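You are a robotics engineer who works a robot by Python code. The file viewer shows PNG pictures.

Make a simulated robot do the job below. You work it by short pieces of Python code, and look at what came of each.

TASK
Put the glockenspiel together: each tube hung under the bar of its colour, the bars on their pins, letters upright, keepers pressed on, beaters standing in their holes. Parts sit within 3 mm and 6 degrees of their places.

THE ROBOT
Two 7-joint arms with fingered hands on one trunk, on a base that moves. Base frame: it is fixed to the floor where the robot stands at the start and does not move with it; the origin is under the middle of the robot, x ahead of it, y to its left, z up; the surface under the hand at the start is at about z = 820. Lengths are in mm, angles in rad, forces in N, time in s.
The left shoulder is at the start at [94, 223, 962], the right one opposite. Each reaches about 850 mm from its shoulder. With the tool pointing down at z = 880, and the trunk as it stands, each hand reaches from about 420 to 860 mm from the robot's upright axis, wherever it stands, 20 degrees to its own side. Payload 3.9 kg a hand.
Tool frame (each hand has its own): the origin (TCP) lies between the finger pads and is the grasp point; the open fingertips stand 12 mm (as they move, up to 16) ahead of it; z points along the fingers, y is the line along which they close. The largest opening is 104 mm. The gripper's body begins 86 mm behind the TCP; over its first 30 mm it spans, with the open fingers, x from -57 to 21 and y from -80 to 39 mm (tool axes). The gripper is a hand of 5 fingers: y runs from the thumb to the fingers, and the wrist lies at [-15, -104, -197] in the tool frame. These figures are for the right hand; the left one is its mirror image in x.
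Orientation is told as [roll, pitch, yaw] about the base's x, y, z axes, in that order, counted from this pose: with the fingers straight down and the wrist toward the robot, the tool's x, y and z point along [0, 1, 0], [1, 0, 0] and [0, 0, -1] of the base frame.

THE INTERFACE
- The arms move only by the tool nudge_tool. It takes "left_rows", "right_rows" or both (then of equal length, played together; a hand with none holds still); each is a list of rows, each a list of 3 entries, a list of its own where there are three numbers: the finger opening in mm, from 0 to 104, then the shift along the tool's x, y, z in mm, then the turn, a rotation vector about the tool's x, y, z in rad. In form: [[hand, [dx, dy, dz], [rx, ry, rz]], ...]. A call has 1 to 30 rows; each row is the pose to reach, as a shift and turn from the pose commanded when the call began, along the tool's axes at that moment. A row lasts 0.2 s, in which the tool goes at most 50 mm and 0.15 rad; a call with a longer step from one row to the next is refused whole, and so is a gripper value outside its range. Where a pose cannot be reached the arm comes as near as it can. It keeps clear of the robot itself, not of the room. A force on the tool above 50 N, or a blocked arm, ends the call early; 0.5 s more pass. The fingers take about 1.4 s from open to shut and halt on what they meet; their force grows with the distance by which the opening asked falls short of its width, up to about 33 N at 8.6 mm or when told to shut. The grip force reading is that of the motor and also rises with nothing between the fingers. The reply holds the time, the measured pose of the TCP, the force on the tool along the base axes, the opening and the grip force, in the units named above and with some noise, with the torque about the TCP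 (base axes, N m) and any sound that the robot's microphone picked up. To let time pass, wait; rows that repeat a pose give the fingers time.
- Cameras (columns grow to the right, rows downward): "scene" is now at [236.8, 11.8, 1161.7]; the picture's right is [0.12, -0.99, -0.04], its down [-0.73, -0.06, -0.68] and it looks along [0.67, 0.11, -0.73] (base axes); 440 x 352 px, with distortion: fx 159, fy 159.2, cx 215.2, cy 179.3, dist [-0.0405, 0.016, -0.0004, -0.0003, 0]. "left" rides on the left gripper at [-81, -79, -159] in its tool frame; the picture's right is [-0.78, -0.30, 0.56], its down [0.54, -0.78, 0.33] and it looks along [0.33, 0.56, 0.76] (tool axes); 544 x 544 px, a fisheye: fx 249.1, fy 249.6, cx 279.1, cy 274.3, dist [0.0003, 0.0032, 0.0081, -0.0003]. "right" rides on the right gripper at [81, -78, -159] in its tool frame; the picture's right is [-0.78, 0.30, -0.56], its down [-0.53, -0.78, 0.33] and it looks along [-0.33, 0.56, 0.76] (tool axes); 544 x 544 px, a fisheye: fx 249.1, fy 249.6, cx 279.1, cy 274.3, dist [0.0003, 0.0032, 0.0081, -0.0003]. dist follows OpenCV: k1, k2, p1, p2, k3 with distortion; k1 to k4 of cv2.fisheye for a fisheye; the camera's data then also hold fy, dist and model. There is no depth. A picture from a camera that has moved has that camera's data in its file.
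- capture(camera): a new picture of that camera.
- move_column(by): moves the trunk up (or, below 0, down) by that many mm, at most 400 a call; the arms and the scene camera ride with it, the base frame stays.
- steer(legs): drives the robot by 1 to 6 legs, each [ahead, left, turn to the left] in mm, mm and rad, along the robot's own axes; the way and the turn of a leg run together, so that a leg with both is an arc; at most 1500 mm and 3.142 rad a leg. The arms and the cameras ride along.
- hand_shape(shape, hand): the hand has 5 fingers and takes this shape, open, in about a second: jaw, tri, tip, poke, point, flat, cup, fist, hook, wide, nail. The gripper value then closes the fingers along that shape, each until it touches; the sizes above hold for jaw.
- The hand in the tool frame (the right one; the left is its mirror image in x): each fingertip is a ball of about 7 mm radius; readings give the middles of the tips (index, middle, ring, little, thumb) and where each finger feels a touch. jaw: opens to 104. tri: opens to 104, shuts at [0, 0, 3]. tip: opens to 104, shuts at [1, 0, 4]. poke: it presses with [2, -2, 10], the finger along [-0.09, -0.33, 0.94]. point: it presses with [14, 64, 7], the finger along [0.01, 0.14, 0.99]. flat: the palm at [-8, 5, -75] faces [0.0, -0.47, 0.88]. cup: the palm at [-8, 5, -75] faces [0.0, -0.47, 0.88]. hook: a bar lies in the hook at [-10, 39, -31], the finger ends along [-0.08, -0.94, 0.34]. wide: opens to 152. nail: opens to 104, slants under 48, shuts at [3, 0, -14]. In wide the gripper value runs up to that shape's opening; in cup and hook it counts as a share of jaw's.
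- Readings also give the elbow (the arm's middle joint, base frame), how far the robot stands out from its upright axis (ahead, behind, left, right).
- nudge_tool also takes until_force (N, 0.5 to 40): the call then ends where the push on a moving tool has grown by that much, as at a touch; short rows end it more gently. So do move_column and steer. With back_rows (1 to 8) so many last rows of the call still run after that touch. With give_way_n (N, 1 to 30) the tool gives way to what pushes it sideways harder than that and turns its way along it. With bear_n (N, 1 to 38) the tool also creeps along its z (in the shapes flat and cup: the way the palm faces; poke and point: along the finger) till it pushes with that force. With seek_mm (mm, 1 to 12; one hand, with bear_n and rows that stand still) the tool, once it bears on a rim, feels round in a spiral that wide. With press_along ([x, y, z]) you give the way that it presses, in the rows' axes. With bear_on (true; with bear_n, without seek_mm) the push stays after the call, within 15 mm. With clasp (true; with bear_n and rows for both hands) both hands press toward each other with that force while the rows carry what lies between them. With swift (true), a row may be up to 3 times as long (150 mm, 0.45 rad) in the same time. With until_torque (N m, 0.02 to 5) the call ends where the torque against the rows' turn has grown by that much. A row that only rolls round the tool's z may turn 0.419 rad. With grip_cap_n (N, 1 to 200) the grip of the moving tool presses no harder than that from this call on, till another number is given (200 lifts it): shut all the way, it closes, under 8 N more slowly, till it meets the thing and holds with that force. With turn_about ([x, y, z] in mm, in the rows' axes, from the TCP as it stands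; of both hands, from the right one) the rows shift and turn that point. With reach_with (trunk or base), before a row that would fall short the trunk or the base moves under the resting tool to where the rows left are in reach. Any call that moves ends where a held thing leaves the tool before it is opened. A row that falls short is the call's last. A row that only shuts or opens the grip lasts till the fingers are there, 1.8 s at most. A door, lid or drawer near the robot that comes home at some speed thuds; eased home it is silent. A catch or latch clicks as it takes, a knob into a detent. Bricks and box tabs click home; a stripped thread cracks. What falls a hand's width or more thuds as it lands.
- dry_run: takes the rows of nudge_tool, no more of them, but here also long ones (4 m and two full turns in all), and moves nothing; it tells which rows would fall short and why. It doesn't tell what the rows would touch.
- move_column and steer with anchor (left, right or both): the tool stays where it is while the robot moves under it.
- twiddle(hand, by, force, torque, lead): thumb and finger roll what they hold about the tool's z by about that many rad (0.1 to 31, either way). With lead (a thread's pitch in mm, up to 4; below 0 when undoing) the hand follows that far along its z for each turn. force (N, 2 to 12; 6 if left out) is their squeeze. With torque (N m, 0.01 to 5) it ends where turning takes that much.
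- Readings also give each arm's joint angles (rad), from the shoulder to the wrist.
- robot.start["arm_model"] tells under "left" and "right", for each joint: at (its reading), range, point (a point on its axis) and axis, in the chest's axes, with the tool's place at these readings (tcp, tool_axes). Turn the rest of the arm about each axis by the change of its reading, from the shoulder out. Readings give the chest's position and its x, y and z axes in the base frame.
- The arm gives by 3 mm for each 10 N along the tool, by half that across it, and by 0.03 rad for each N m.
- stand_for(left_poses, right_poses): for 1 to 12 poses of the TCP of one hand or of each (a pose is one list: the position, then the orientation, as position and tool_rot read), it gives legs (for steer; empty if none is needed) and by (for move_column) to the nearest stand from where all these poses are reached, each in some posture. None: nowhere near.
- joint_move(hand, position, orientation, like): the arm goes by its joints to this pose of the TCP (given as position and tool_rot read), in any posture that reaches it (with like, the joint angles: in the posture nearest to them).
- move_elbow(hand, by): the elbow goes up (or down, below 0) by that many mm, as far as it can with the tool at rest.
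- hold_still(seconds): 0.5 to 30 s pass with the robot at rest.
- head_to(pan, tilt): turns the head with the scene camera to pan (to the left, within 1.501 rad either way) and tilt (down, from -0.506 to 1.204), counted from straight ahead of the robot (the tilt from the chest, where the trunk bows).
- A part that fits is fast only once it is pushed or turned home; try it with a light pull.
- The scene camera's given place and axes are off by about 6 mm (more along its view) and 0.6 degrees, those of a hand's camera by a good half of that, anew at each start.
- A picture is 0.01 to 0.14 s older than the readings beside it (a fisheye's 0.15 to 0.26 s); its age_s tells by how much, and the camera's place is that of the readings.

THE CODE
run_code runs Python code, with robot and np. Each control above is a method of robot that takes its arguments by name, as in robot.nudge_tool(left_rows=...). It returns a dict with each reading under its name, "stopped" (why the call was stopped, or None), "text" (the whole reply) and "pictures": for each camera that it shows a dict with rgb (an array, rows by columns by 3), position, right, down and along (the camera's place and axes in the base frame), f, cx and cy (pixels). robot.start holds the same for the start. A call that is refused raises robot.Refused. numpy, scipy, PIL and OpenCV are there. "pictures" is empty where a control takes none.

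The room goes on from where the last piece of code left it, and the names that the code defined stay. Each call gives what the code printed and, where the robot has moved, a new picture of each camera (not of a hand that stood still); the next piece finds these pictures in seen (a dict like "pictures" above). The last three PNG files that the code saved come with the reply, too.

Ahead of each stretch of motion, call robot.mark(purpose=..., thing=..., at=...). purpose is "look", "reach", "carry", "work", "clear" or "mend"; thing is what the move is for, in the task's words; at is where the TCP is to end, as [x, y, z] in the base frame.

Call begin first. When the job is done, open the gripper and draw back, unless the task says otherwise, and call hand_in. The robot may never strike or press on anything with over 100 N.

Request:
begin()

```text
The code runs in /workdir/runs/start0.
clock: 0.0
left_position: [502.1, 140.8, 1185.7]
left_tool_rot: [0.0, 0.002, 0.002]
left_force: [0.1, -1.4, 0.0]
left_moment: [0.01, 0.01, 0.0]
left_grip_width: 103.6
left_grip_force: 0.1
left_shape: jaw
left_fingertips: [[-5.8, 58.1, 3.0], [10.5, 58.5, 3.4], [28.1, 59.5, -0.3], [42.8, 57.4, -18.2], [0.2, -58.7, 2.6]]
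left_joint angles: [2.585, 0.457, -1.161, 1.316, 1.517, -2.012, 0.86]
left_elbow: [316.2, 352.2, 1164.8]
right_position: [388.4, -202.2, 1162.4]
right_tool_rot: [0.001, 0.002, -0.001]
right_force: [0.5, 1.0, 0.0]
right_moment: [0.0, -0.01, -0.02]
right_grip_width: 103.9
right_grip_force: 0.0
right_shape: jaw
right_fingertips: [[6.2, 58.2, 3.2], [-10.9, 59.5, 4.3], [-27.9, 58.9, -0.2], [-42.8, 56.6, -18.5], [-0.1, -59.4, 2.1]]
right_joint angles: [2.787, 0.78, -1.274, 1.726, -1.281, 2.012, -2.101]
right_elbow: [238.0, -439.6, 1161.6]
trunk travel left (down, up): [-100.0, 291.0]
robot x, y, heading: [-1.7, -0.1, 0.001]
stands out: [578.0, 446.0, 430.0, 515.0]
chest position: [57.5, 0.4, 972.2]
chest axes: [[0.9547, 0.0001, -0.2975], [0.0, 1.0, 0.0004], [0.2975, -0.0004, 0.9547]]
head pan, tilt: [0.129, 0.524]
at 0 s; pictures: scene, right, left
```

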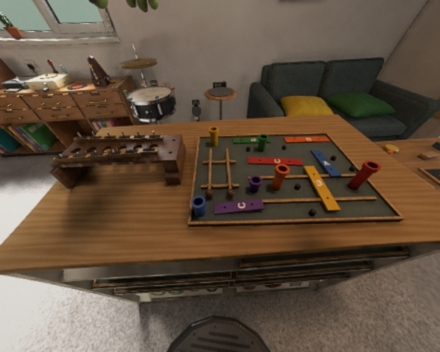

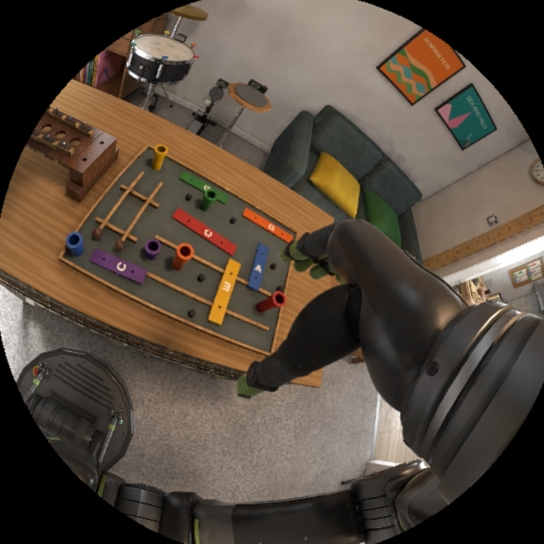

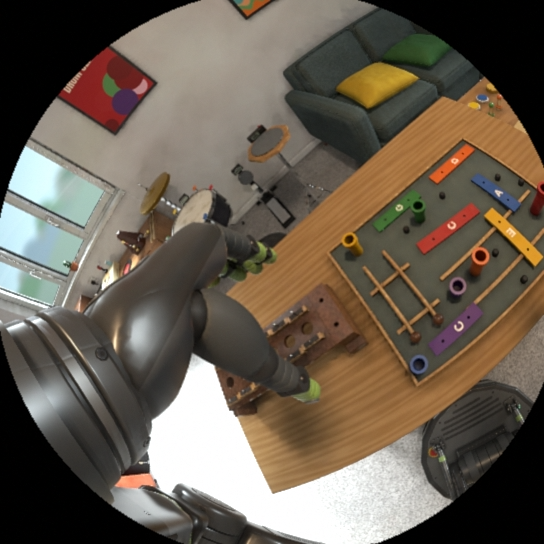

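```python
import numpy as np, cv2
from PIL import Image
print(robot.start.keys())
for k,v in robot.start['pictures'].items():
    print(k,{a:(b if a!='rgb' else b.shape) for a,b in v.items()})
print(robot.start['arm_model'])
print([m for m in dir(robot) if not m.startswith('_')])
def crop(p,box,s,name):
    im=Image.fromarray(p['rgb']).crop(box); im=im.resize((int(im.width*s),int(im.height*s)),Image.BICUBIC); im.save(name)
P0=robot.start['pictures']
crop(P0['scene'],(30,100,430,250),4,'a.png')
crop(P0['right'],(0,90,320,370),4,'b.png')
crop(P0['left'],(200,120,544,440),4,'c.png')
```

```text
dict_keys(['stopped', 'text', 'clock', 'left_position', 'left_tool_rot', 'left_force', 'left_moment', 'left_grip_width', 'left_grip_force', 'left_shape', 'left_fingertips', 'left_joint angles', 'left_elbow', 'right_position', 'right_tool_rot', 'right_force', 'right_moment', 'right_grip_width', 'right_grip_force', 'right_shape', 'right_fingertips', 'right_joint angles', 'right_elbow', 'trunk travel left (down, up)', 'robot x, y, heading', 'stands out', 'chest position', 'chest axes', 'head pan, tilt', 'pictures', 'arm_model'])
scene {'position': array([ 236.8,   11.8, 1161.7]), 'right': array([ 0.1229, -0.9917, -0.0387]), 'down': array([-0.7312, -0.0641, -0.6791]), 'along': array([ 0.671 ,  0.1118, -0.733 ]), 'f': 159.0, 'cx': 215.2, 'cy': 179.3, 'fy': 159.2, 'dist': array([-0.0405,  0.016 , -0.0004, -0.0003,  0.    ]), 'model': 'radial', 'age_s': 0.028, 'rgb': (352, 440, 3)}
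right {'position': array([ 310.3, -120.4, 1319.4]), 'right': array([ 0.2966, -0.7764,  0.5561]), 'down': array([-0.7778, -0.5343, -0.3311]), 'along': array([ 0.5542, -0.3343, -0.7623]), 'f': 249.1, 'cx': 279.1, 'cy': 274.3, 'fy': 249.6, 'dist': array([ 0.0003,  0.0032,  0.0081, -0.0003]), 'model': 'fisheye', 'age_s': 0.169, 'rgb': (544, 544, 3)}
left {'position': array([ 424.4,   60.3, 1343.7]), 'right': array([-0.2962, -0.7764, -0.5563]), 'down': array([-0.7768,  0.5347, -0.3327]), 'along': array([ 0.5557,  0.3336, -0.7615]), 'f': 249.1, 'cx': 279.1, 'cy': 274.3, 'fy': 249.6, 'dist': array([ 0.0003,  0.0032,  0.0081, -0.0003]), 'model': 'fisheye', 'age_s': 0.231, 'rgb': (544, 544, 3)}
{'left': {'at': [2.58501, 0.45728, -1.16064, 1.31633, 1.51704, -2.01202, 0.86097], 'range': [[-1.15192, 2.96706], [-0.40143, 2.56563], [-2.56563, 2.56563], [0.03491, 2.51327], [-2.86234, 2.86234], [-2.00713, 2.00713], [-3.00197, 3.00197]], 'point': [[37.8, 154.0, 0.1], [37.8, 223.5, 0.1], [84.2, 266.9, 75.0], [190.0, 351.7, 261.0], [199.5, 298.2, 343.5], [198.9, 157.3, 493.3], [243.6, 157.3, 461.3]], 'axis': [[-0.0001, -1.0, 0.0004], [-0.8502, 0.0003, 0.5265], [-0.4724, -0.4418, -0.7626], [0.8723, -0.358, -0.333], [0.0029, 0.6848, -0.7287], [-0.4413, -0.653, -0.6155], [-0.8127, 0.0, 0.5827]], 'slides': [False, False, False, False, False, False, False], 'tcp': [357.4, 142.3, 336.2], 'tool_axes': [[-0.0009, 1.0, -0.0013], [0.9545, 0.0013, 0.2983], [0.2983, -0.001, -0.9545]]}, 'right': {'at': [2.78781, 0.78051, -1.27409, 1.72596, -1.28055, 2.01149, -2.1012], 'range': [[-1.15192, 2.96706], [-0.40143, 2.56563], [-2.56563, 2.56563], [0.03491, 2.51327], [-2.86234, 2.86234], [-2.00713, 2.00713], [-3.00197, 3.00197]], 'point': [[37.7, -153.1, 0.2], [37.7, -222.6, 0.2], [61.8, -291.8, 65.8], [117.0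, -439.5, 233.5], [114.0, -375.8, 309.0], [97.5, -215.3, 436.5], [142.2, -215.3, 404.5]], 'axis': [[-0.0001, -1.0, 0.0004], [0.9388, -0.0003, -0.3444], [0.2447, -0.7034, 0.6674], [-0.9687, -0.2076, 0.1363], [-0.08, 0.7803, 0.6202], [-0.5025, 0.5058, -0.7012], [0.8127, -0.0004, -0.5826]], 'slides': [False, False, False, False, False, False, False], 'tcp': [256.1, -200.4, 279.4], 'tool_axes': [[0.0002, 1.0, -0.0003], [0.9544, -0.0001, 0.2984], [0.2984, -0.0004, -0.9544]]}}
['Refused', 'start']
at 0 s; pictures: a.png, b.png, c.png
```

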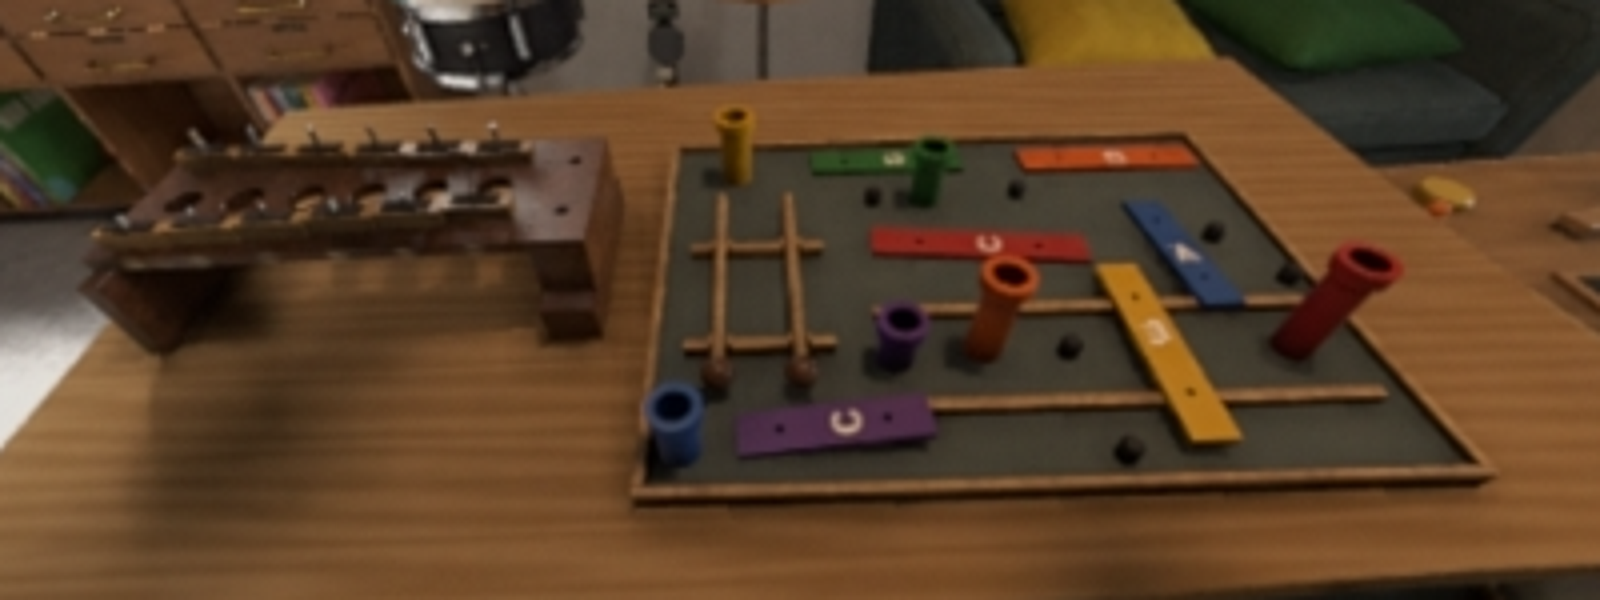

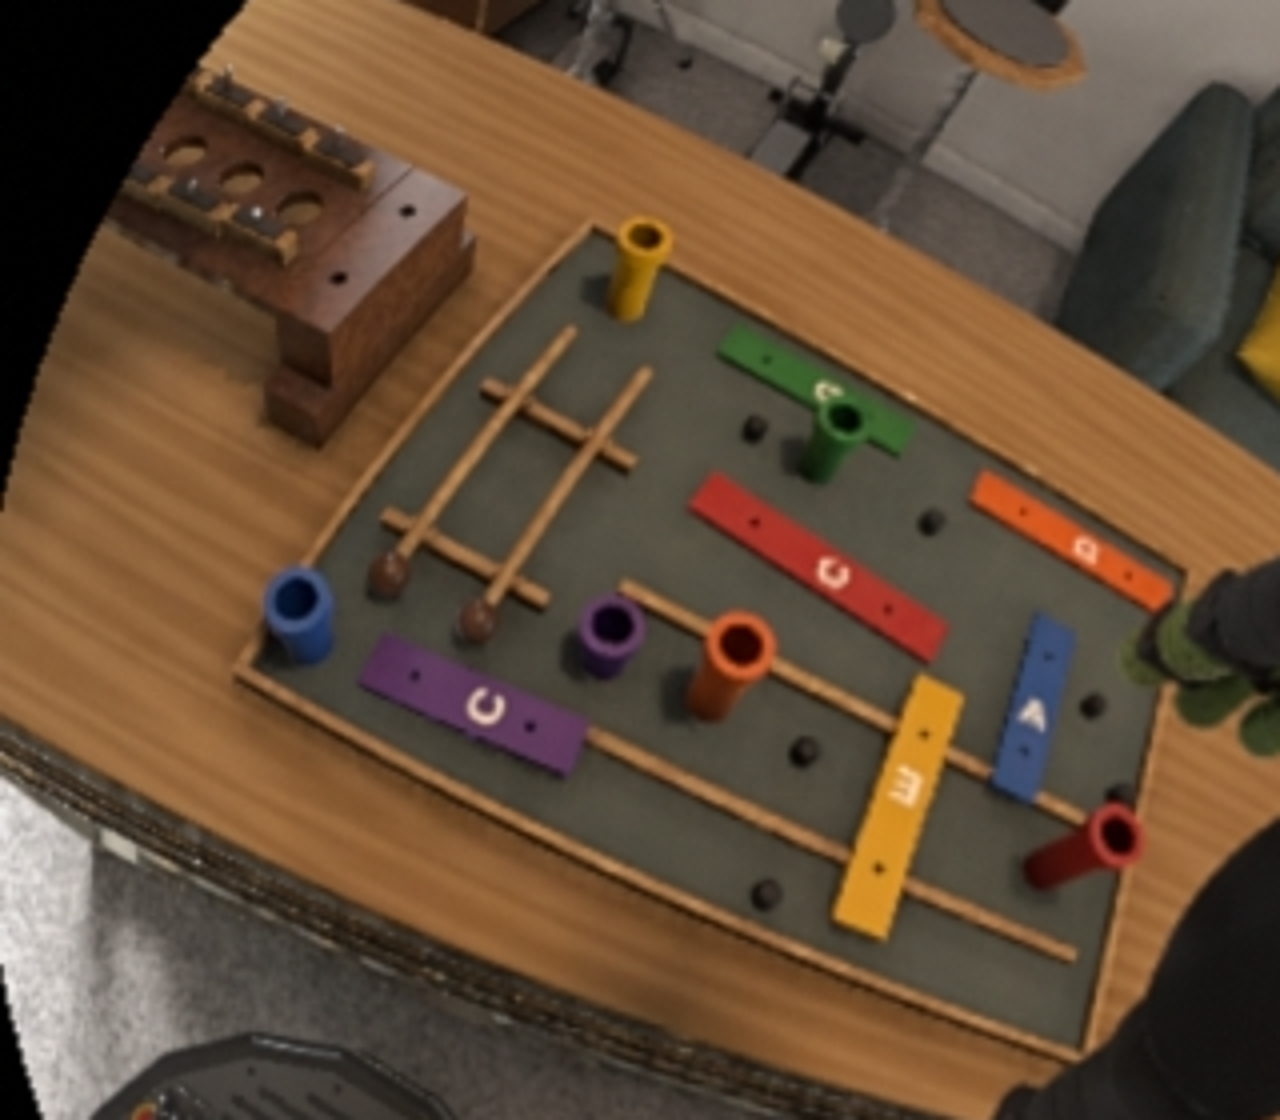

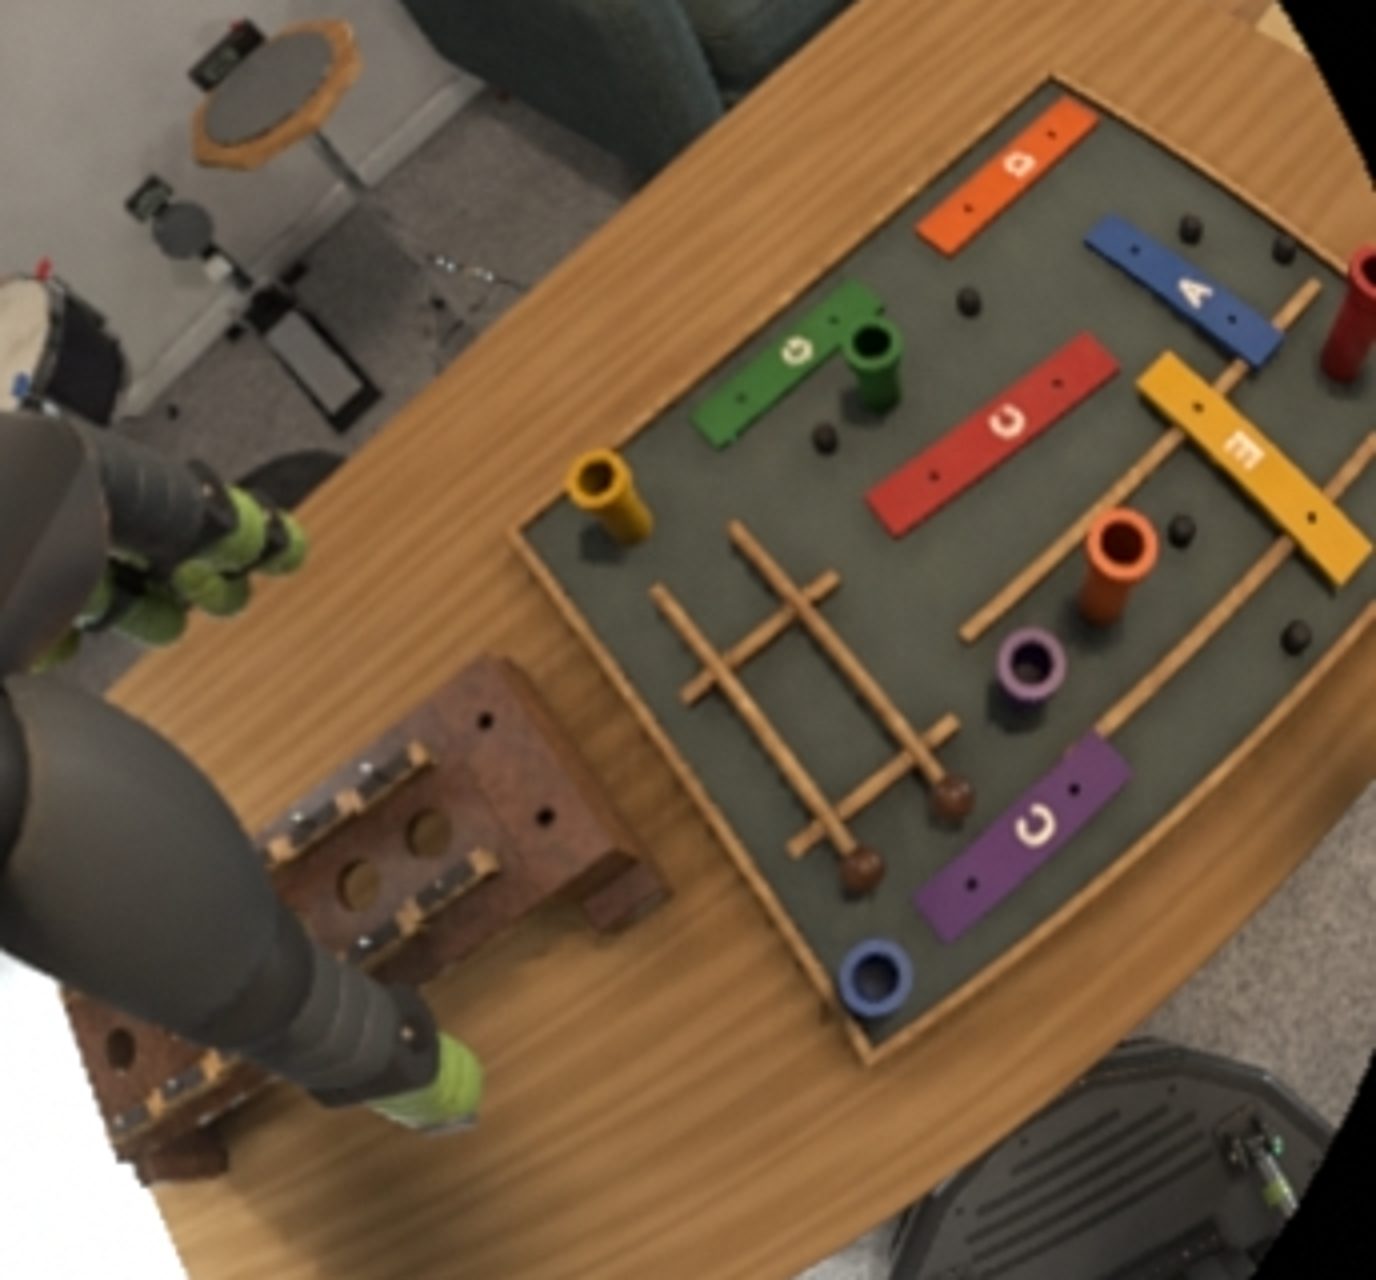

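```python
from scipy.spatial.transform import Rotation as Rot
from scipy.optimize import least_squares
from PIL import ImageDraw
np.set_printoptions(precision=1,suppress=True,linewidth=160)
def Rc(p):
    R=np.array([p['right'],p['down'],p['along']],float); u,s,vt=np.linalg.svd(R); return u@vt
def proj(p,X):
    X=np.asarray(X,float); sh=X.shape[:-1]; c=(X.reshape(-1,3)-p['position'])@Rc(p).T
    d=p['dist']
    if p['model']=='fisheye':
        r=np.hypot(c[:,0],c[:,1])+1e-9; th=np.arctan2(r,c[:,2]); t2=th*th
        td=th*(1+d[0]*t2+d[1]*t2**2+d[2]*t2**3+d[3]*t2**4)
        u=p['f']*td*c[:,0]/r+p['cx']; v=p['fy']*td*c[:,1]/r+p['cy']
    else:
        z=np.maximum(c[:,2],1e-3); x=c[:,0]/z; y=c[:,1]/z; r2=x*x+y*y
        k=1+d[0]*r2+d[1]*r2**2+d[4]*r2**3
        u=p['f']*(x*k+2*d[2]*x*y+d[3]*(r2+2*x*x))+p['cx']; v=p['fy']*(y*k+d[2]*(r2+2*y*y)+2*d[3]*x*y)+p['cy']
    return np.stack([u,v],-1).reshape(sh+(2,))
def ray(p,uv):
    uv=np.asarray(uv,float); d=p['dist']
    x=(uv[0]-p['cx'])/p['f']; y=(uv[1]-p['cy'])/p['fy']
    if p['model']=='fisheye':
        td=np.hypot(x,y)+1e-12; th=td
        for i in range(30):
            t2=th*th; th=td/(1+d[0]*t2+d[1]*t2**2+d[2]*t2**3+d[3]*t2**4)
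        c=np.array([np.sin(th)*x/td,np.sin(th)*y/td,np.cos(th)])
    else:
        x0,y0=x,y
        for i in range(30):
            r2=x*x+y*y;k=1+d[0]*r2+d[1]*r2**2+d[4]*r2**3
            x=(x0-2*d[2]*x*y-d[3]*(r2+2*x*x))/k; y=(y0-d[2]*(r2+2*y*y)-2*d[3]*x*y)/k
        c=np.array([x,y,1]); c/=np.linalg.norm(c)
    return Rc(p).T@c
def onz(p,uv,z):
    r=ray(p,uv); return p['position']+r*(z-p['position'][2])/r[2]
def tri(obs):
    A=np.zeros((3,3));b=np.zeros(3)
    for p,uv in obs:
        r=ray(p,uv);M=np.eye(3)-np.outer(r,r);A+=M;b+=M@p['position']
    X=np.linalg.solve(A,b); return X,[np.round(proj(p,X)-uv,1) for p,uv in obs]
def ortho(p,z,xr,yr,s=2,name=None,grid=50,marks=None,gain=1.0):
    # up = +x, left = +y
    xs=np.arange(xr[1],xr[0],-1/s); ys=np.arange(yr[1],yr[0],-1/s)
    Y,X=np.meshgrid(ys,xs); uv=proj(p,np.stack([X,Y,np.full_like(X,z)],-1)).astype(np.float32)
    im=cv2.remap(p['rgb'].astype(np.float32),uv[...,0],uv[...,1],cv2.INTER_CUBIC)
    if gain!=1: im=255*(np.clip(im,0,255)/255)**(1/gain)
    im=Image.fromarray(np.clip(im,0,255).astype(np.uint8))
    if grid:
        d=ImageDraw.Draw(im,'RGBA')
        for x in np.arange(np.ceil(xr[0]/grid)*grid,xr[1],grid):
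            v=(xr[1]-x)*s; d.line([0,v,im.width,v],fill=(255,255,255,60)); d.text((2,v),'%d'%x,fill=(0,255,255))
        for y in np.arange(np.ceil(yr[0]/grid)*grid,yr[1],grid):
            u=(yr[1]-y)*s; d.line([u,0,u,im.height],fill=(255,255,255,60)); d.text((u+2,2),'%d'%y,fill=(0,255,255))
    if marks is not None:
        d=ImageDraw.Draw(im)
        for m in marks:
            u=(yr[1]-m[1])*s;v=(xr[1]-m[0])*s; d.line([u-5,v,u+5,v],fill=(0,255,0));d.line([u,v-5,u,v+5],fill=(0,255,0))
    if name: im.save(name)
    return im
def avg(cam,n=6):
    ps=[robot.capture(camera=cam)['pictures'][cam] for i in range(n)]
    p=dict(ps[-1]); p['rgb']=np.clip(np.mean([q['rgb'].astype(float) for q in ps],0)+0.5,0,255).astype(np.uint8)
    for k in ['position','right','down','along']: p[k]=np.mean([q[k] for q in ps],0)
    return p
S0=avg('scene');L0=avg('left');R0=avg('right')
print(S0['position'],L0['position'],R0['position'])
ortho(S0,825,(330,850),(-400,500),1.6,'a.png')
ortho(R0,825,(330,850),(-400,500),1.6,'b.png')
ortho(L0,825,(330,850),(-400,500),1.6,'c.png')
```

```text
[ 236.8   11.8 1161.7] [ 424.4   60.3 1343.7] [ 310.3 -120.4 1319.4]
at 0 s; pictures: a.png, b.png, c.png
```

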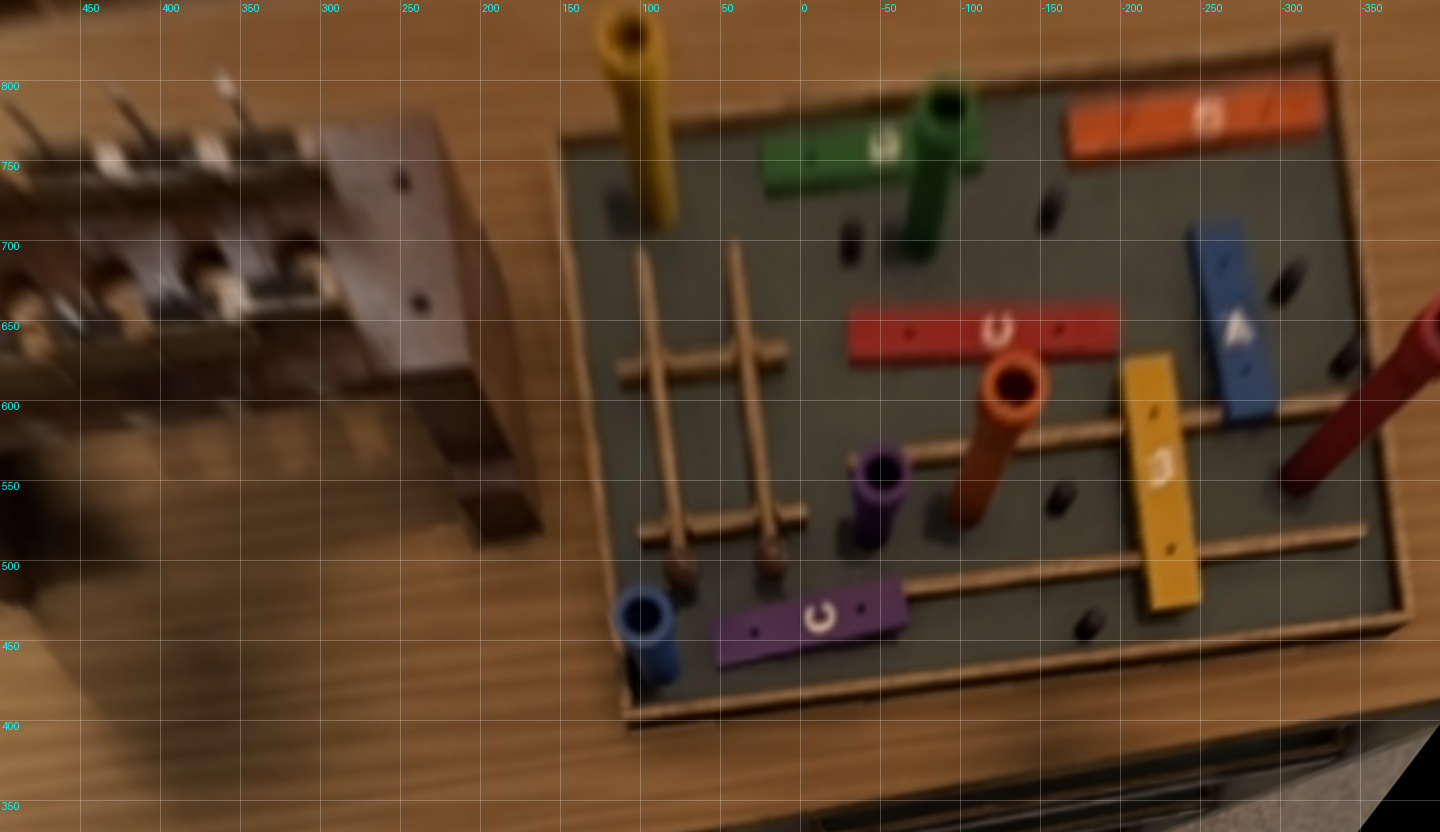

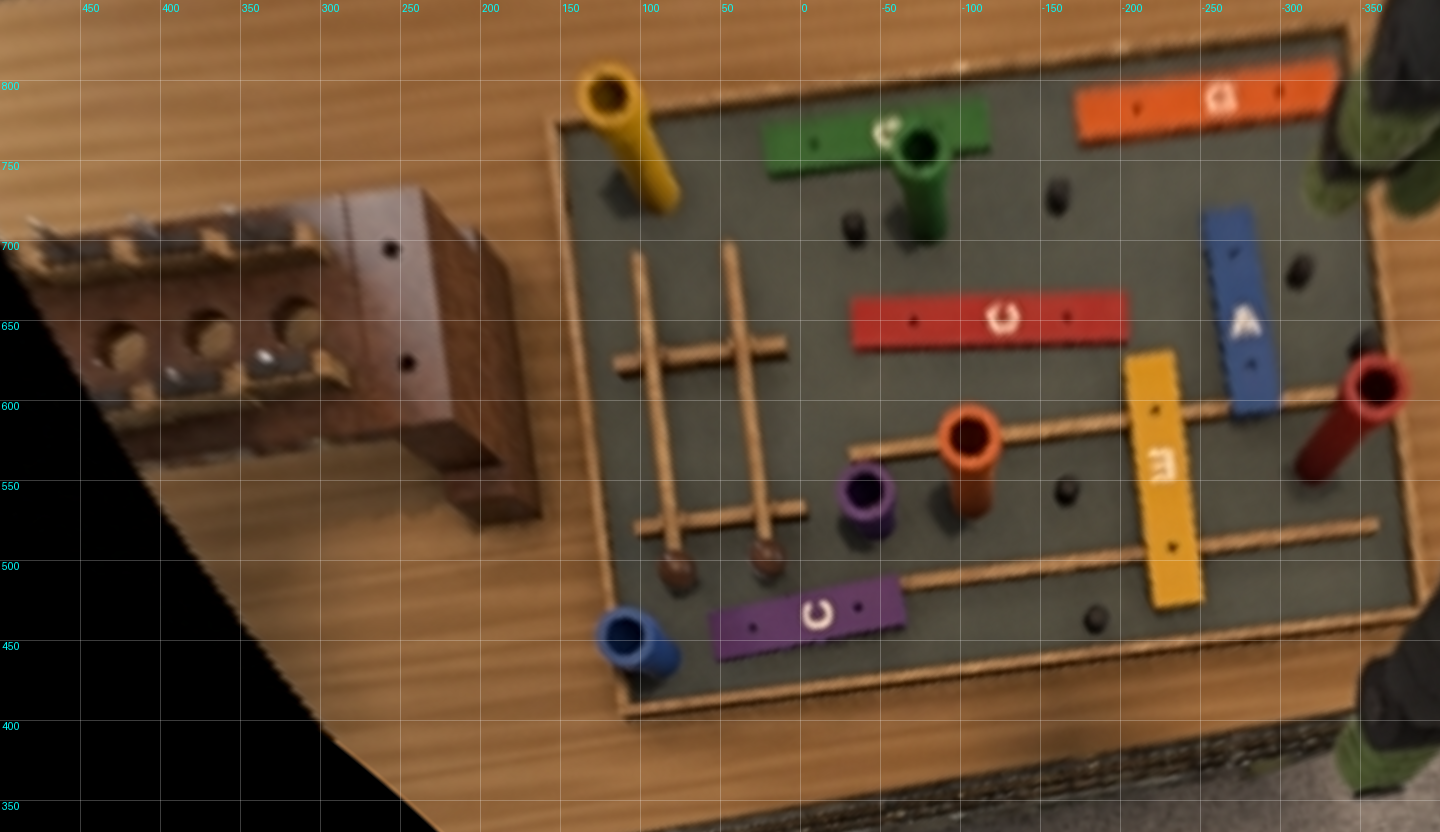

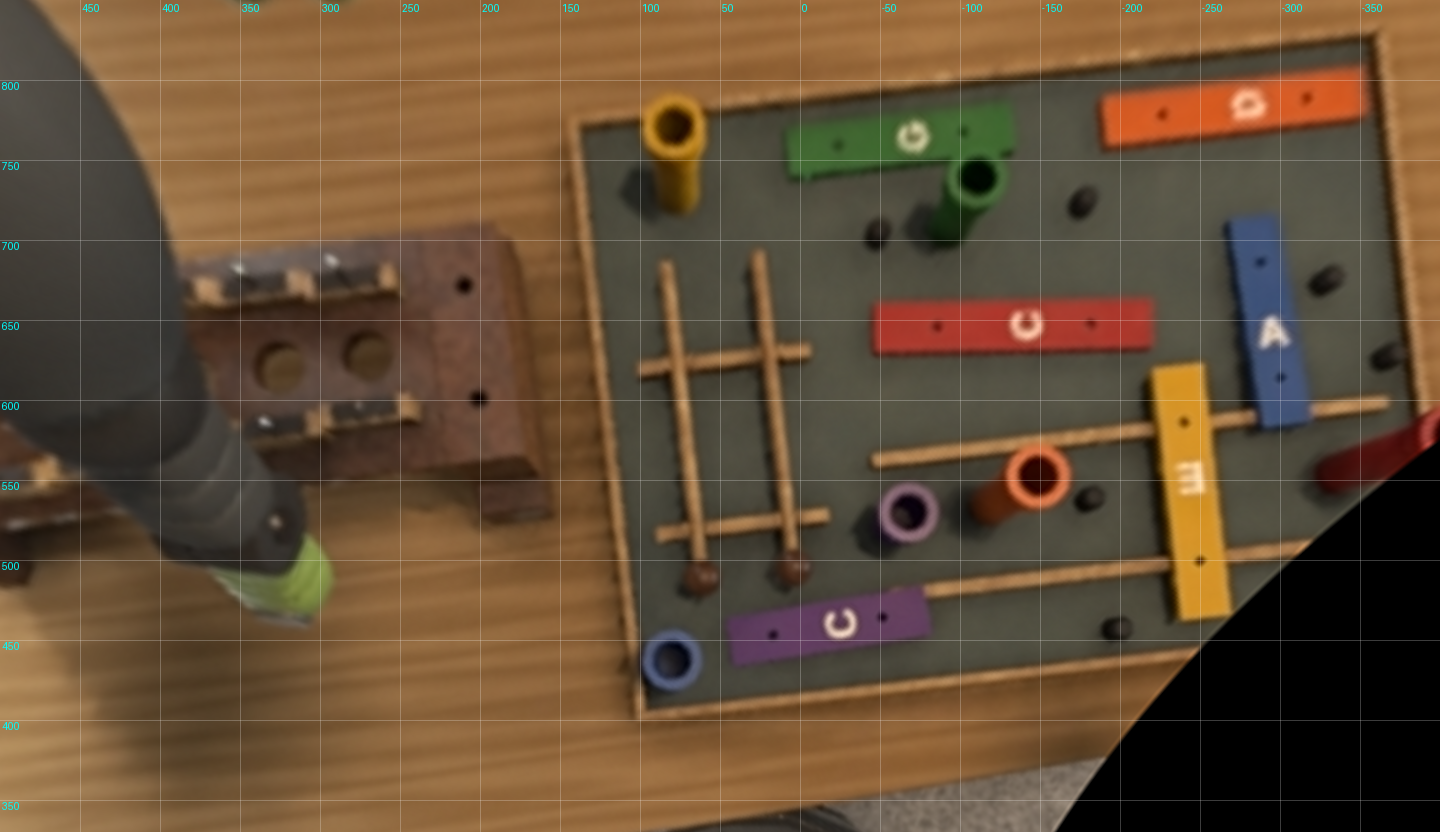

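```python
def sup(cam,n=16):
    ps=[robot.capture(camera=cam)['pictures'][cam] for i in range(n)]
    print(cam,np.std([q['position'] for q in ps],0),[np.round(q['age_s'],2) for q in ps[:3]])
    p=dict(ps[-1]); p['rgb']=np.mean([q['rgb'].astype(np.float32) for q in ps],0)
    return p
def crop(p,box,s,name=None,gain=1.0,marks=None,ticks=10):
    a=np.clip(p['rgb'].astype(np.float32),0,255); a=255*(a/255)**(1/gain)
    x0,y0,x1,y1=box
    u=(np.arange(int((x1-x0)*s))/s+x0).astype(np.float32); v=(np.arange(int((y1-y0)*s))/s+y0).astype(np.float32)
    U,V=np.meshgrid(u,v); im=Image.fromarray(np.clip(cv2.remap(a,U,V,cv2.INTER_CUBIC),0,255).astype(np.uint8))
    d=ImageDraw.Draw(im)
    if ticks:
        for x in range(int(np.ceil(x0/ticks)*ticks),int(x1),ticks): d.line([(x-x0)*s,0,(x-x0)*s,6],fill=(0,255,255)); d.text(((x-x0)*s+2,6),str(x),fill=(0,255,255))
        for y in range(int(np.ceil(y0/ticks)*ticks),int(y1),ticks): d.line([0,(y-y0)*s,6,(y-y0)*s],fill=(0,255,255)); d.text((8,(y-y0)*s),str(y),fill=(0,255,255))
    if marks is not None:
        for m in marks:
            a_,b_=(m[0]-x0)*s,(m[1]-y0)*s; d.line([a_-4,b_,a_+4,b_],fill=(0,255,0)); d.line([a_,b_-4,a_,b_+4],fill=(0,255,0))
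    if name: im.save(name)
    return im
S0=sup('scene');L0=sup('left');R0=sup('right')
crop(S0,(40,115,200,200),9,'a.png',1.6)
crop(R0,(10,95,130,205),10,'b.png',1.4)
crop(L0,(205,270,380,425),7,'c.png',1.4)
r=robot.capture(camera='left'); print(r['text'])
```

```text
scene [0. 0. 0.] [np.float64(0.03), np.float64(0.03), np.float64(0.03)]
left [0. 0. 0.] [np.float64(0.23), np.float64(0.23), np.float64(0.23)]
right [0. 0. 0.] [np.float64(0.17), np.float64(0.17), np.float64(0.17)]
taken
at 0 s; pictures: a.png, b.png, c.png
```

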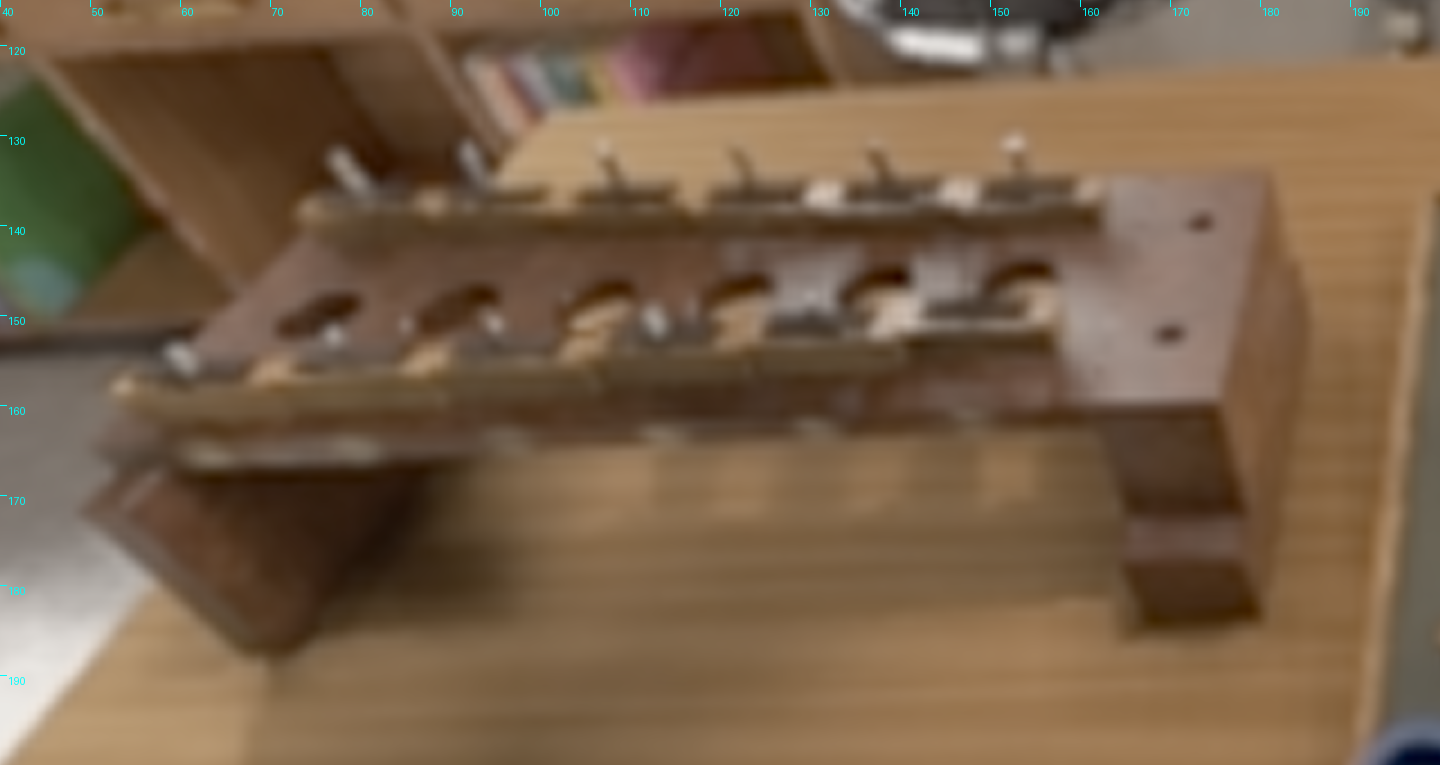

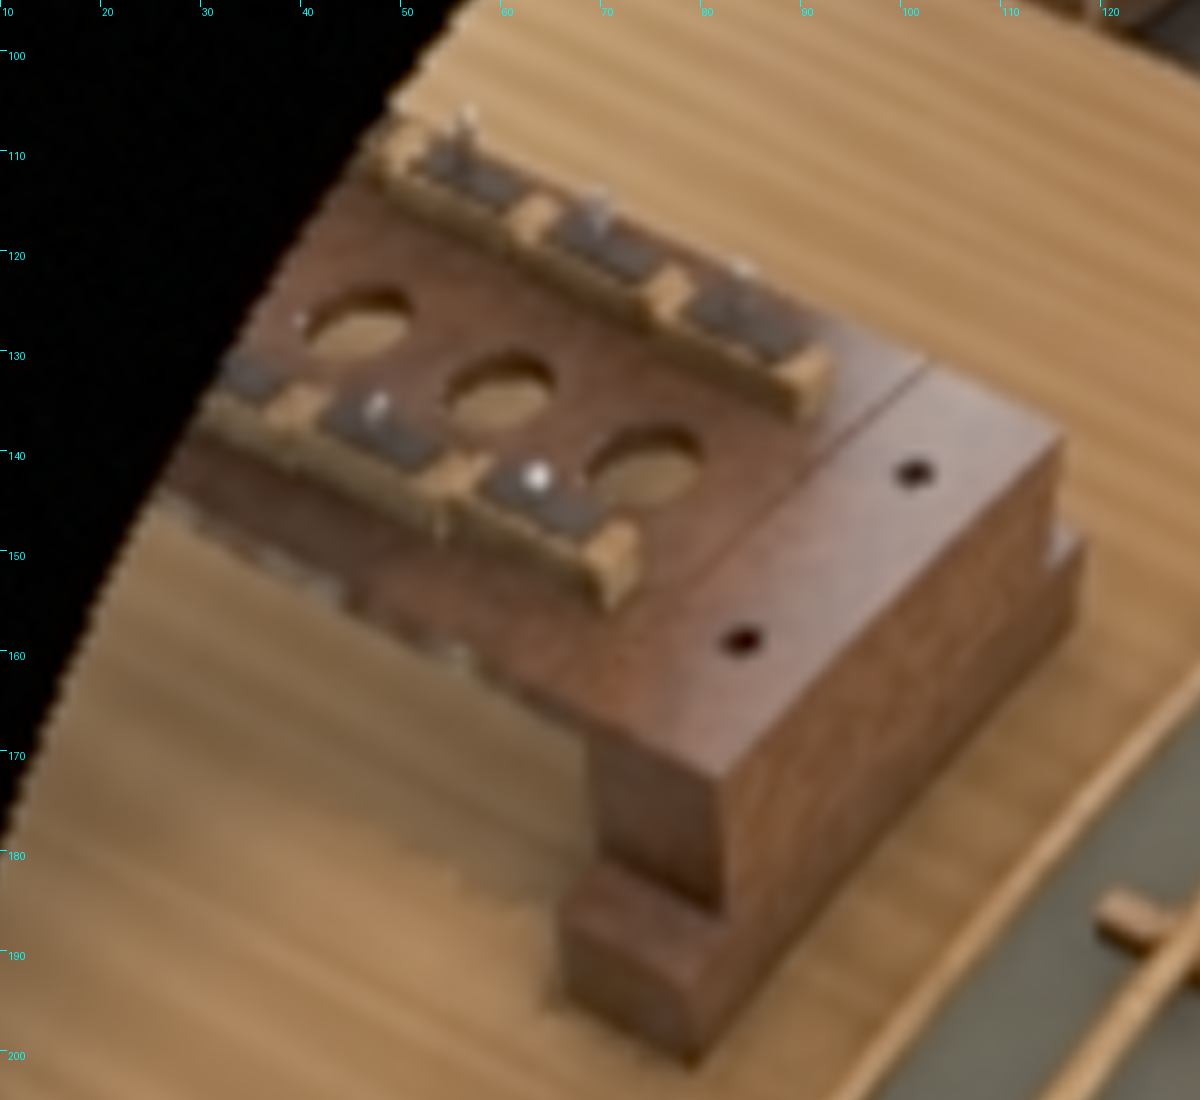

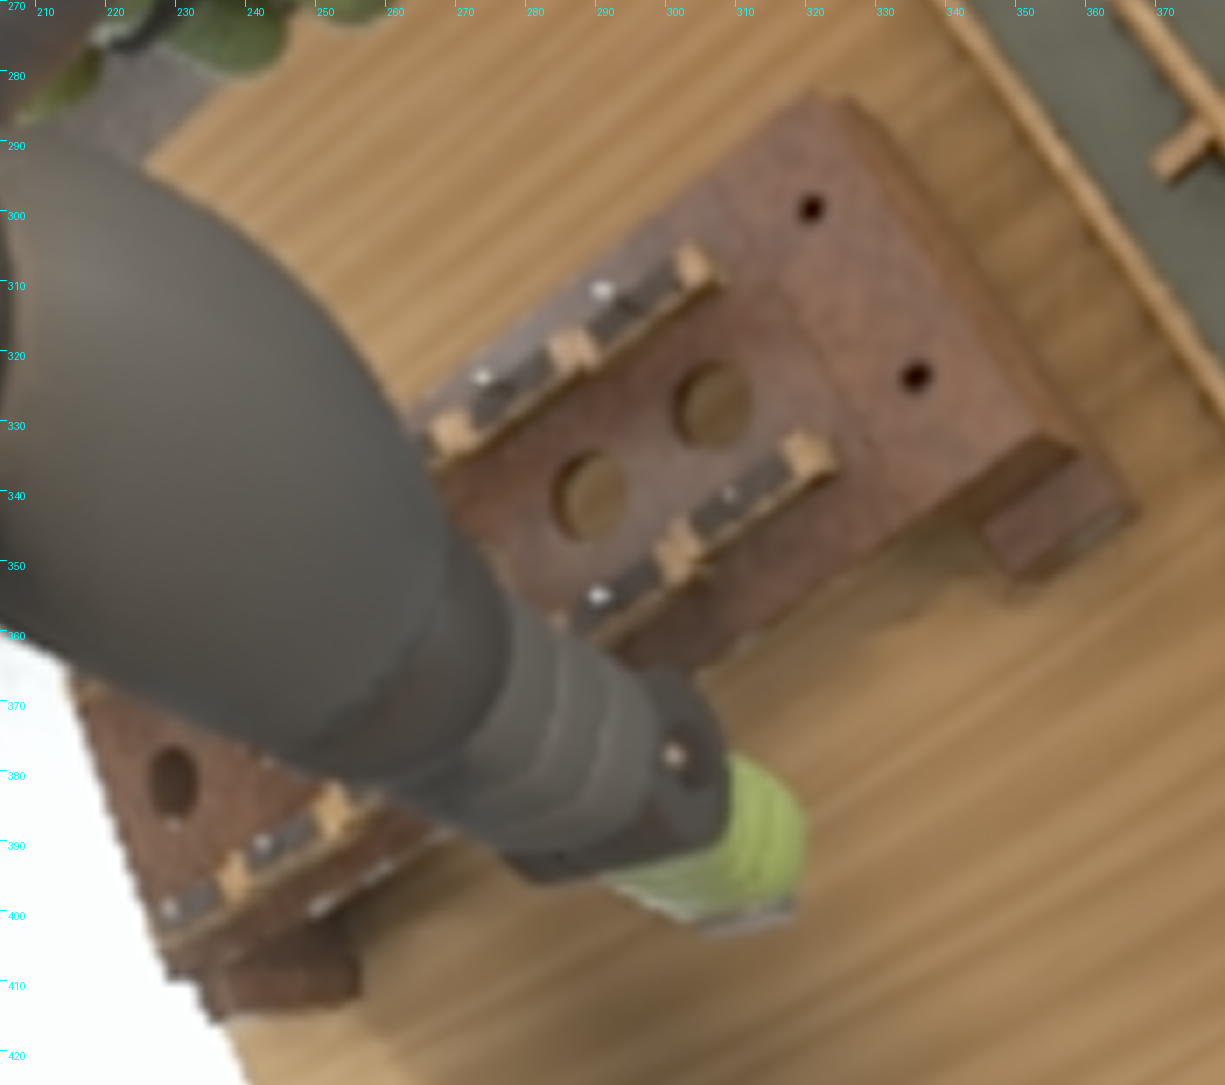

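```python
def blob(p,uv,r=3,sign=-1,it=4,sig=None):
    g=p['rgb'].astype(np.float32).max(2) if sign<0 else p['rgb'].astype(np.float32).min(2)
    u,v=uv; s=4
    for i in range(it):
        o=np.arange(-r*s,r*s+1)/s; U,V=np.meshgrid(u+o,v+o)
        a=cv2.remap(g,U.astype(np.float32),V.astype(np.float32),cv2.INTER_CUBIC)*sign
        rr=np.hypot(U-u,V-v); ring=a[(rr<=r)&(rr>0.8*r)]; bg=np.median(ring); pk=a[rr<0.7*r].max()
        w=np.clip(a-(bg+0.4*(pk-bg)),0,None)*(rr<=r*0.95)
        if w.sum()<=0: break
        u,v=(w*U).sum()/w.sum(),(w*V).sum()/w.sum()
    return np.array([u,v])
def o2x(px,py,xr=(330,850),yr=(-400,500),s=1.6,z=825): return np.array([xr[1]-py/s,yr[1]-px/s,z])
F={ # scene, right, left  (ortho px)
'red1':[(909,333),(913,321),(937,327)],'red2':[(1059,329),(1067,317),(1091,323)],
'pur1':[(754,632),(753,628),(773,635)],'pur2':[(861,608),(858,607),(882,617)],
'yel1':[(1154,412),(1155,409),(1184,422)],'yel2':[(1171,549),(1172,547),(1200,560)],
'blu1':[(1224,262),(1234,252),(1260,261)],'blu2':[(1246,370),(1251,364),(1280,377)],
'org1':[None,(1137,108),(1162,114)],'org2':[None,(1279,92),(1307,98)],
'grn1':[(811,157),(814,144),(838,145)],'grn2':[None,None,(963,132)],
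'bh1':[(402,181),(391,249),(464,285)],'bh2':[(420,303),(407,363),(479,398)],
'k1':[(851,243),(853,228),(878,234)],'k2':[(1050,211),(1058,197),(1083,202)],'k3':[(1287,283),(1300,271),(1326,280)],
'k4':[None,None,(1387,356)],'k5':[(1061,498),(1067,490),(1090,499)],'k6':[(1089,626),(1096,619),(1117,628)],
'Tyel':[(632,34),(608,93),(674,125)],'Tgrn':[(947,106),(920,147),(977,176)],'Torg':[(1015,385),(969,436),(1038,476)],
'Tpur':[(882,471),(865,490),(908,511)],'Tblu':[(642,616),(625,635),(672,659)],'Tred':[None,(1377,386),None]}
V={'S0':S0,'R0':R0,'L0':L0}; CAM={'S0':'scene','R0':'right','L0':'left'}
OBS=[] # (view,point,uv,sigma)
mk={k:[] for k in V}
for n,l in F.items():
    for k,o in zip(V,l):
        if o is None: continue
        uv=proj(V[k],o2x(*o))
        if n[0]=='T': uv2=uv; sg=0.6
        elif n[0]=='k': uv2=blob(V[k],uv,6); sg=0.5
        else: uv2=blob(V[k],uv,3.5 if n[:2]=='bh' else 2.5); sg=0.25
        if np.linalg.norm(uv2-uv)>0.8: print(n,k,uv,uv2)
        OBS.append((k,n,uv2,sg)); mk[k].append(uv2)
CORR={c:np.zeros(6) for c in ['scene','left','right']}
def cor(p,cam,c=None):
    c=CORR[cam] if c is None else c
    R=Rc(p); q=dict(p); q['position']=p['position']+R.T@c[:3]
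    R2=(R.T@Rot.from_rotvec(c[3:]/1000).as_matrix()).T
    q['right'],q['down'],q['along']=R2; return q
PTS={}
def ba(extra=None,verbose=True,viewsig=(0.3,0.7)):
    from collections import Counter
    cnt=Counter(o[1] for o in OBS); names=[n for n in cnt if cnt[n]>1]
    ob=[o for o in OBS if o[1] in names]; vs=sorted(set(o[0] for o in ob))
    X0=np.array([tri([(cor(V[o[0]],CAM[o[0]]),o[2]) for o in ob if o[1]==n])[0] for n in names])
    idx={n:i for i,n in enumerate(names)}
    by={k:([idx[o[1]] for o in ob if o[0]==k],np.array([o[2] for o in ob if o[0]==k]),np.array([o[3] for o in ob if o[0]==k])) for k in vs}
    cams=['scene','left','right']; pr={'scene':np.array([5,5,8,9,9,9.]),'left':np.array([3,3,4,5,5,5.]),'right':np.array([3,3,4,5,5,5.])}
    nv=len(vs)
    def f(x):
        C={c:x[6*i:6*i+6] for i,c in enumerate(cams)}; D=x[18:18+6*nv].reshape(-1,6); X=x[18+6*nv:].reshape(-1,3); r=[]
        for j,k in enumerate(vs):
            i,uv,sg=by[k]; r.append(((proj(cor(V[k],CAM[k],C[CAM[k]]+D[j]),X[i])-uv)/sg[:,None]).ravel())
        for c in cams: r.append(C[c]/pr[c])
        r.append((D/np.repeat(viewsig,3)).ravel())
        if extra: r.append(extra({n:X[idx[n]] for n in names},C))
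        return np.concatenate(r)
    s=least_squares(f,np.concatenate([np.concatenate([CORR[c] for c in cams]),np.zeros(6*nv),X0.ravel()]),loss='soft_l1',f_scale=2)
    for i,c in enumerate(cams): CORR[c]=s.x[6*i:6*i+6]
    D=s.x[18:18+6*nv].reshape(-1,6); X=s.x[18+6*nv:].reshape(-1,3)
    for n in names: PTS[n]=X[idx[n]]
    cov=np.linalg.inv(s.jac.T@s.jac); sd=np.sqrt(np.diag(cov))
    if verbose:
        print('cost',round(s.cost,1),'n',len(s.fun))
        for i,c in enumerate(cams): print(c,CORR[c],'+-',sd[6*i:6*i+6])
        for j,k in enumerate(vs):
            i,uv,sg=by[k]; e=proj(cor(V[k],CAM[k],CORR[CAM[k]]+D[j]),X[i])-uv
            print(k,'rms %.2f'%np.sqrt((e**2).mean()),D[j],[(names[a],np.round(b,1).tolist()) for a,b,c in zip(i,e,sg) if np.linalg.norm(b)>3*c])
        if verbose>1:
            for n in names: print(n,PTS[n],sd[18+6*nv+3*idx[n]:][:3])
ba(verbose=2)
crop(S0,(180,120,410,230),6,'a.png',1.4,mk['S0'])
crop(R0,(60,130,300,330),6,'b.png',1.4,mk['R0'])
crop(L0,(310,130,544,385),5,'c.png',1.4,mk['L0'])
```

```text
red1 S0 [259.4 159.9] [259.5 156. ]
red2 S0 [289.2 160.9] [289.1 162.8]
grn1 S0 [240.7 139.8] [241.1 142.9]
k1 R0 [188.1 196.5] [187.7 197.6]
k1 L0 [406.  229.3] [406.  230.5]
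k2 R0 [232.4 220.2] [231.6 220.8]
k2 L0 [441.8 195. ] [441.7 196.3]
k3 R0 [273.  265.9] [272.1 266.4]
k3 L0 [497.1 177. ] [497.  178.2]
k4 L0 [520.3 182.1] [520.7 183.1]
k5 S0 [297.1 186.3] [296.4 187.2]
k5 R0 [200.8 277.5] [199.4 278.6]
k5 L0 [495.1 252.3] [494.2 254.1]
k6 S0 [311.9 212.3] [311.1 213.2]
k6 R0 [191.2 313.2] [189.5 314.3]
k6 L0 [523.5 278.7] [522.5 280.5]
cost 57.5 n 170
scene [ 2.2 -4.5 -6.7  8.3  8.9  2. ] +- [2.6 4.1 3.2 6.2 4.6 4.4]
left [-0.8  1.8  4.  -5.  -2.  -2.6] +- [2.7 2.4 3.2 4.1 4.3 3.6]
right [ 1.   1.3  0.2 -2.   0.8  2.9] +- [2.5 2.6 2.8 4.  3.9 3.7]
L0 rms 0.14 [-0.   0.   0.  -0.1 -0.  -0. ] []
R0 rms 0.23 [ 0.   0.   0.  -0.   0.   0.1] [('red1', [-0.1, -1.0])]
S0 rms 0.56 [ 0. -0. -0.  0.  0.  0.] [('red1', [0.1, 2.8]), ('red2', [0.0, -1.0]), ('grn1', [-0.5, -1.8])]
red1 [636.1 -73.9 846.6] [ 6.8  3.  10.5]
red2 [ 643.6 -169.3  834.4] [ 7.   4.1 10.7]
pur1 [452.6  22.8 841.3] [3.7 2.8 9.8]
pur2 [463.2 -41.8 846.8] [3.8 2.7 9.7]
yel1 [ 579.5 -219.4  848.4] [ 5.8  4.8 10.1]
yel2 [ 497.7 -229.4  847.7] [ 4.4  4.8 10. ]
blu1 [ 677.1 -267.6  843.2] [ 7.7  5.8 10.6]
blu2 [ 606.7 -276.9  847.6] [ 6.3  5.8 10.3]
org1 [ 768.4 -210.9  838.2] [ 9.5  5.  10.8]
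org2 [ 778.2 -297.4  838.9] [ 9.9  6.6 11. ]
grn1 [751.6 -15.4 833. ] [ 9.3  3.  11.2]
bh1 [629.6 189.6 909. ] [6.6 5.1 9.1]
bh2 [571.3 182.2 907.9] [5.4 4.8 8.9]
k1 [692.5 -38.6 839.2] [ 8.1  3.  10.9]
k2 [ 711.9 -161.4  839. ] [ 8.6  4.2 11. ]
k3 [ 665.7 -307.4  839.7] [ 7.8  6.8 11. ]
k5 [ 534.  -166.1  836.8] [ 5.1  4.  10.5]
k6 [ 456.1 -183.5  834.9] [ 3.9  4.2 10.4]
Tyel [719.5  80.9 899.6] [8.8 3.7 9.8]
Tgrn [699.9 -83.4 888.8] [8.2 3.2 9.8]
Torg [ 533.  -110.3  905.7] [4.9 3.1 8.8]
Tpur [520.7 -50.4 873.3] [4.7 2.8 9.5]
Tblu [436.8  81.7 879.9] [3.6 3.3 9.2]
at 0 s; pictures: a.png, b.png, c.png
```

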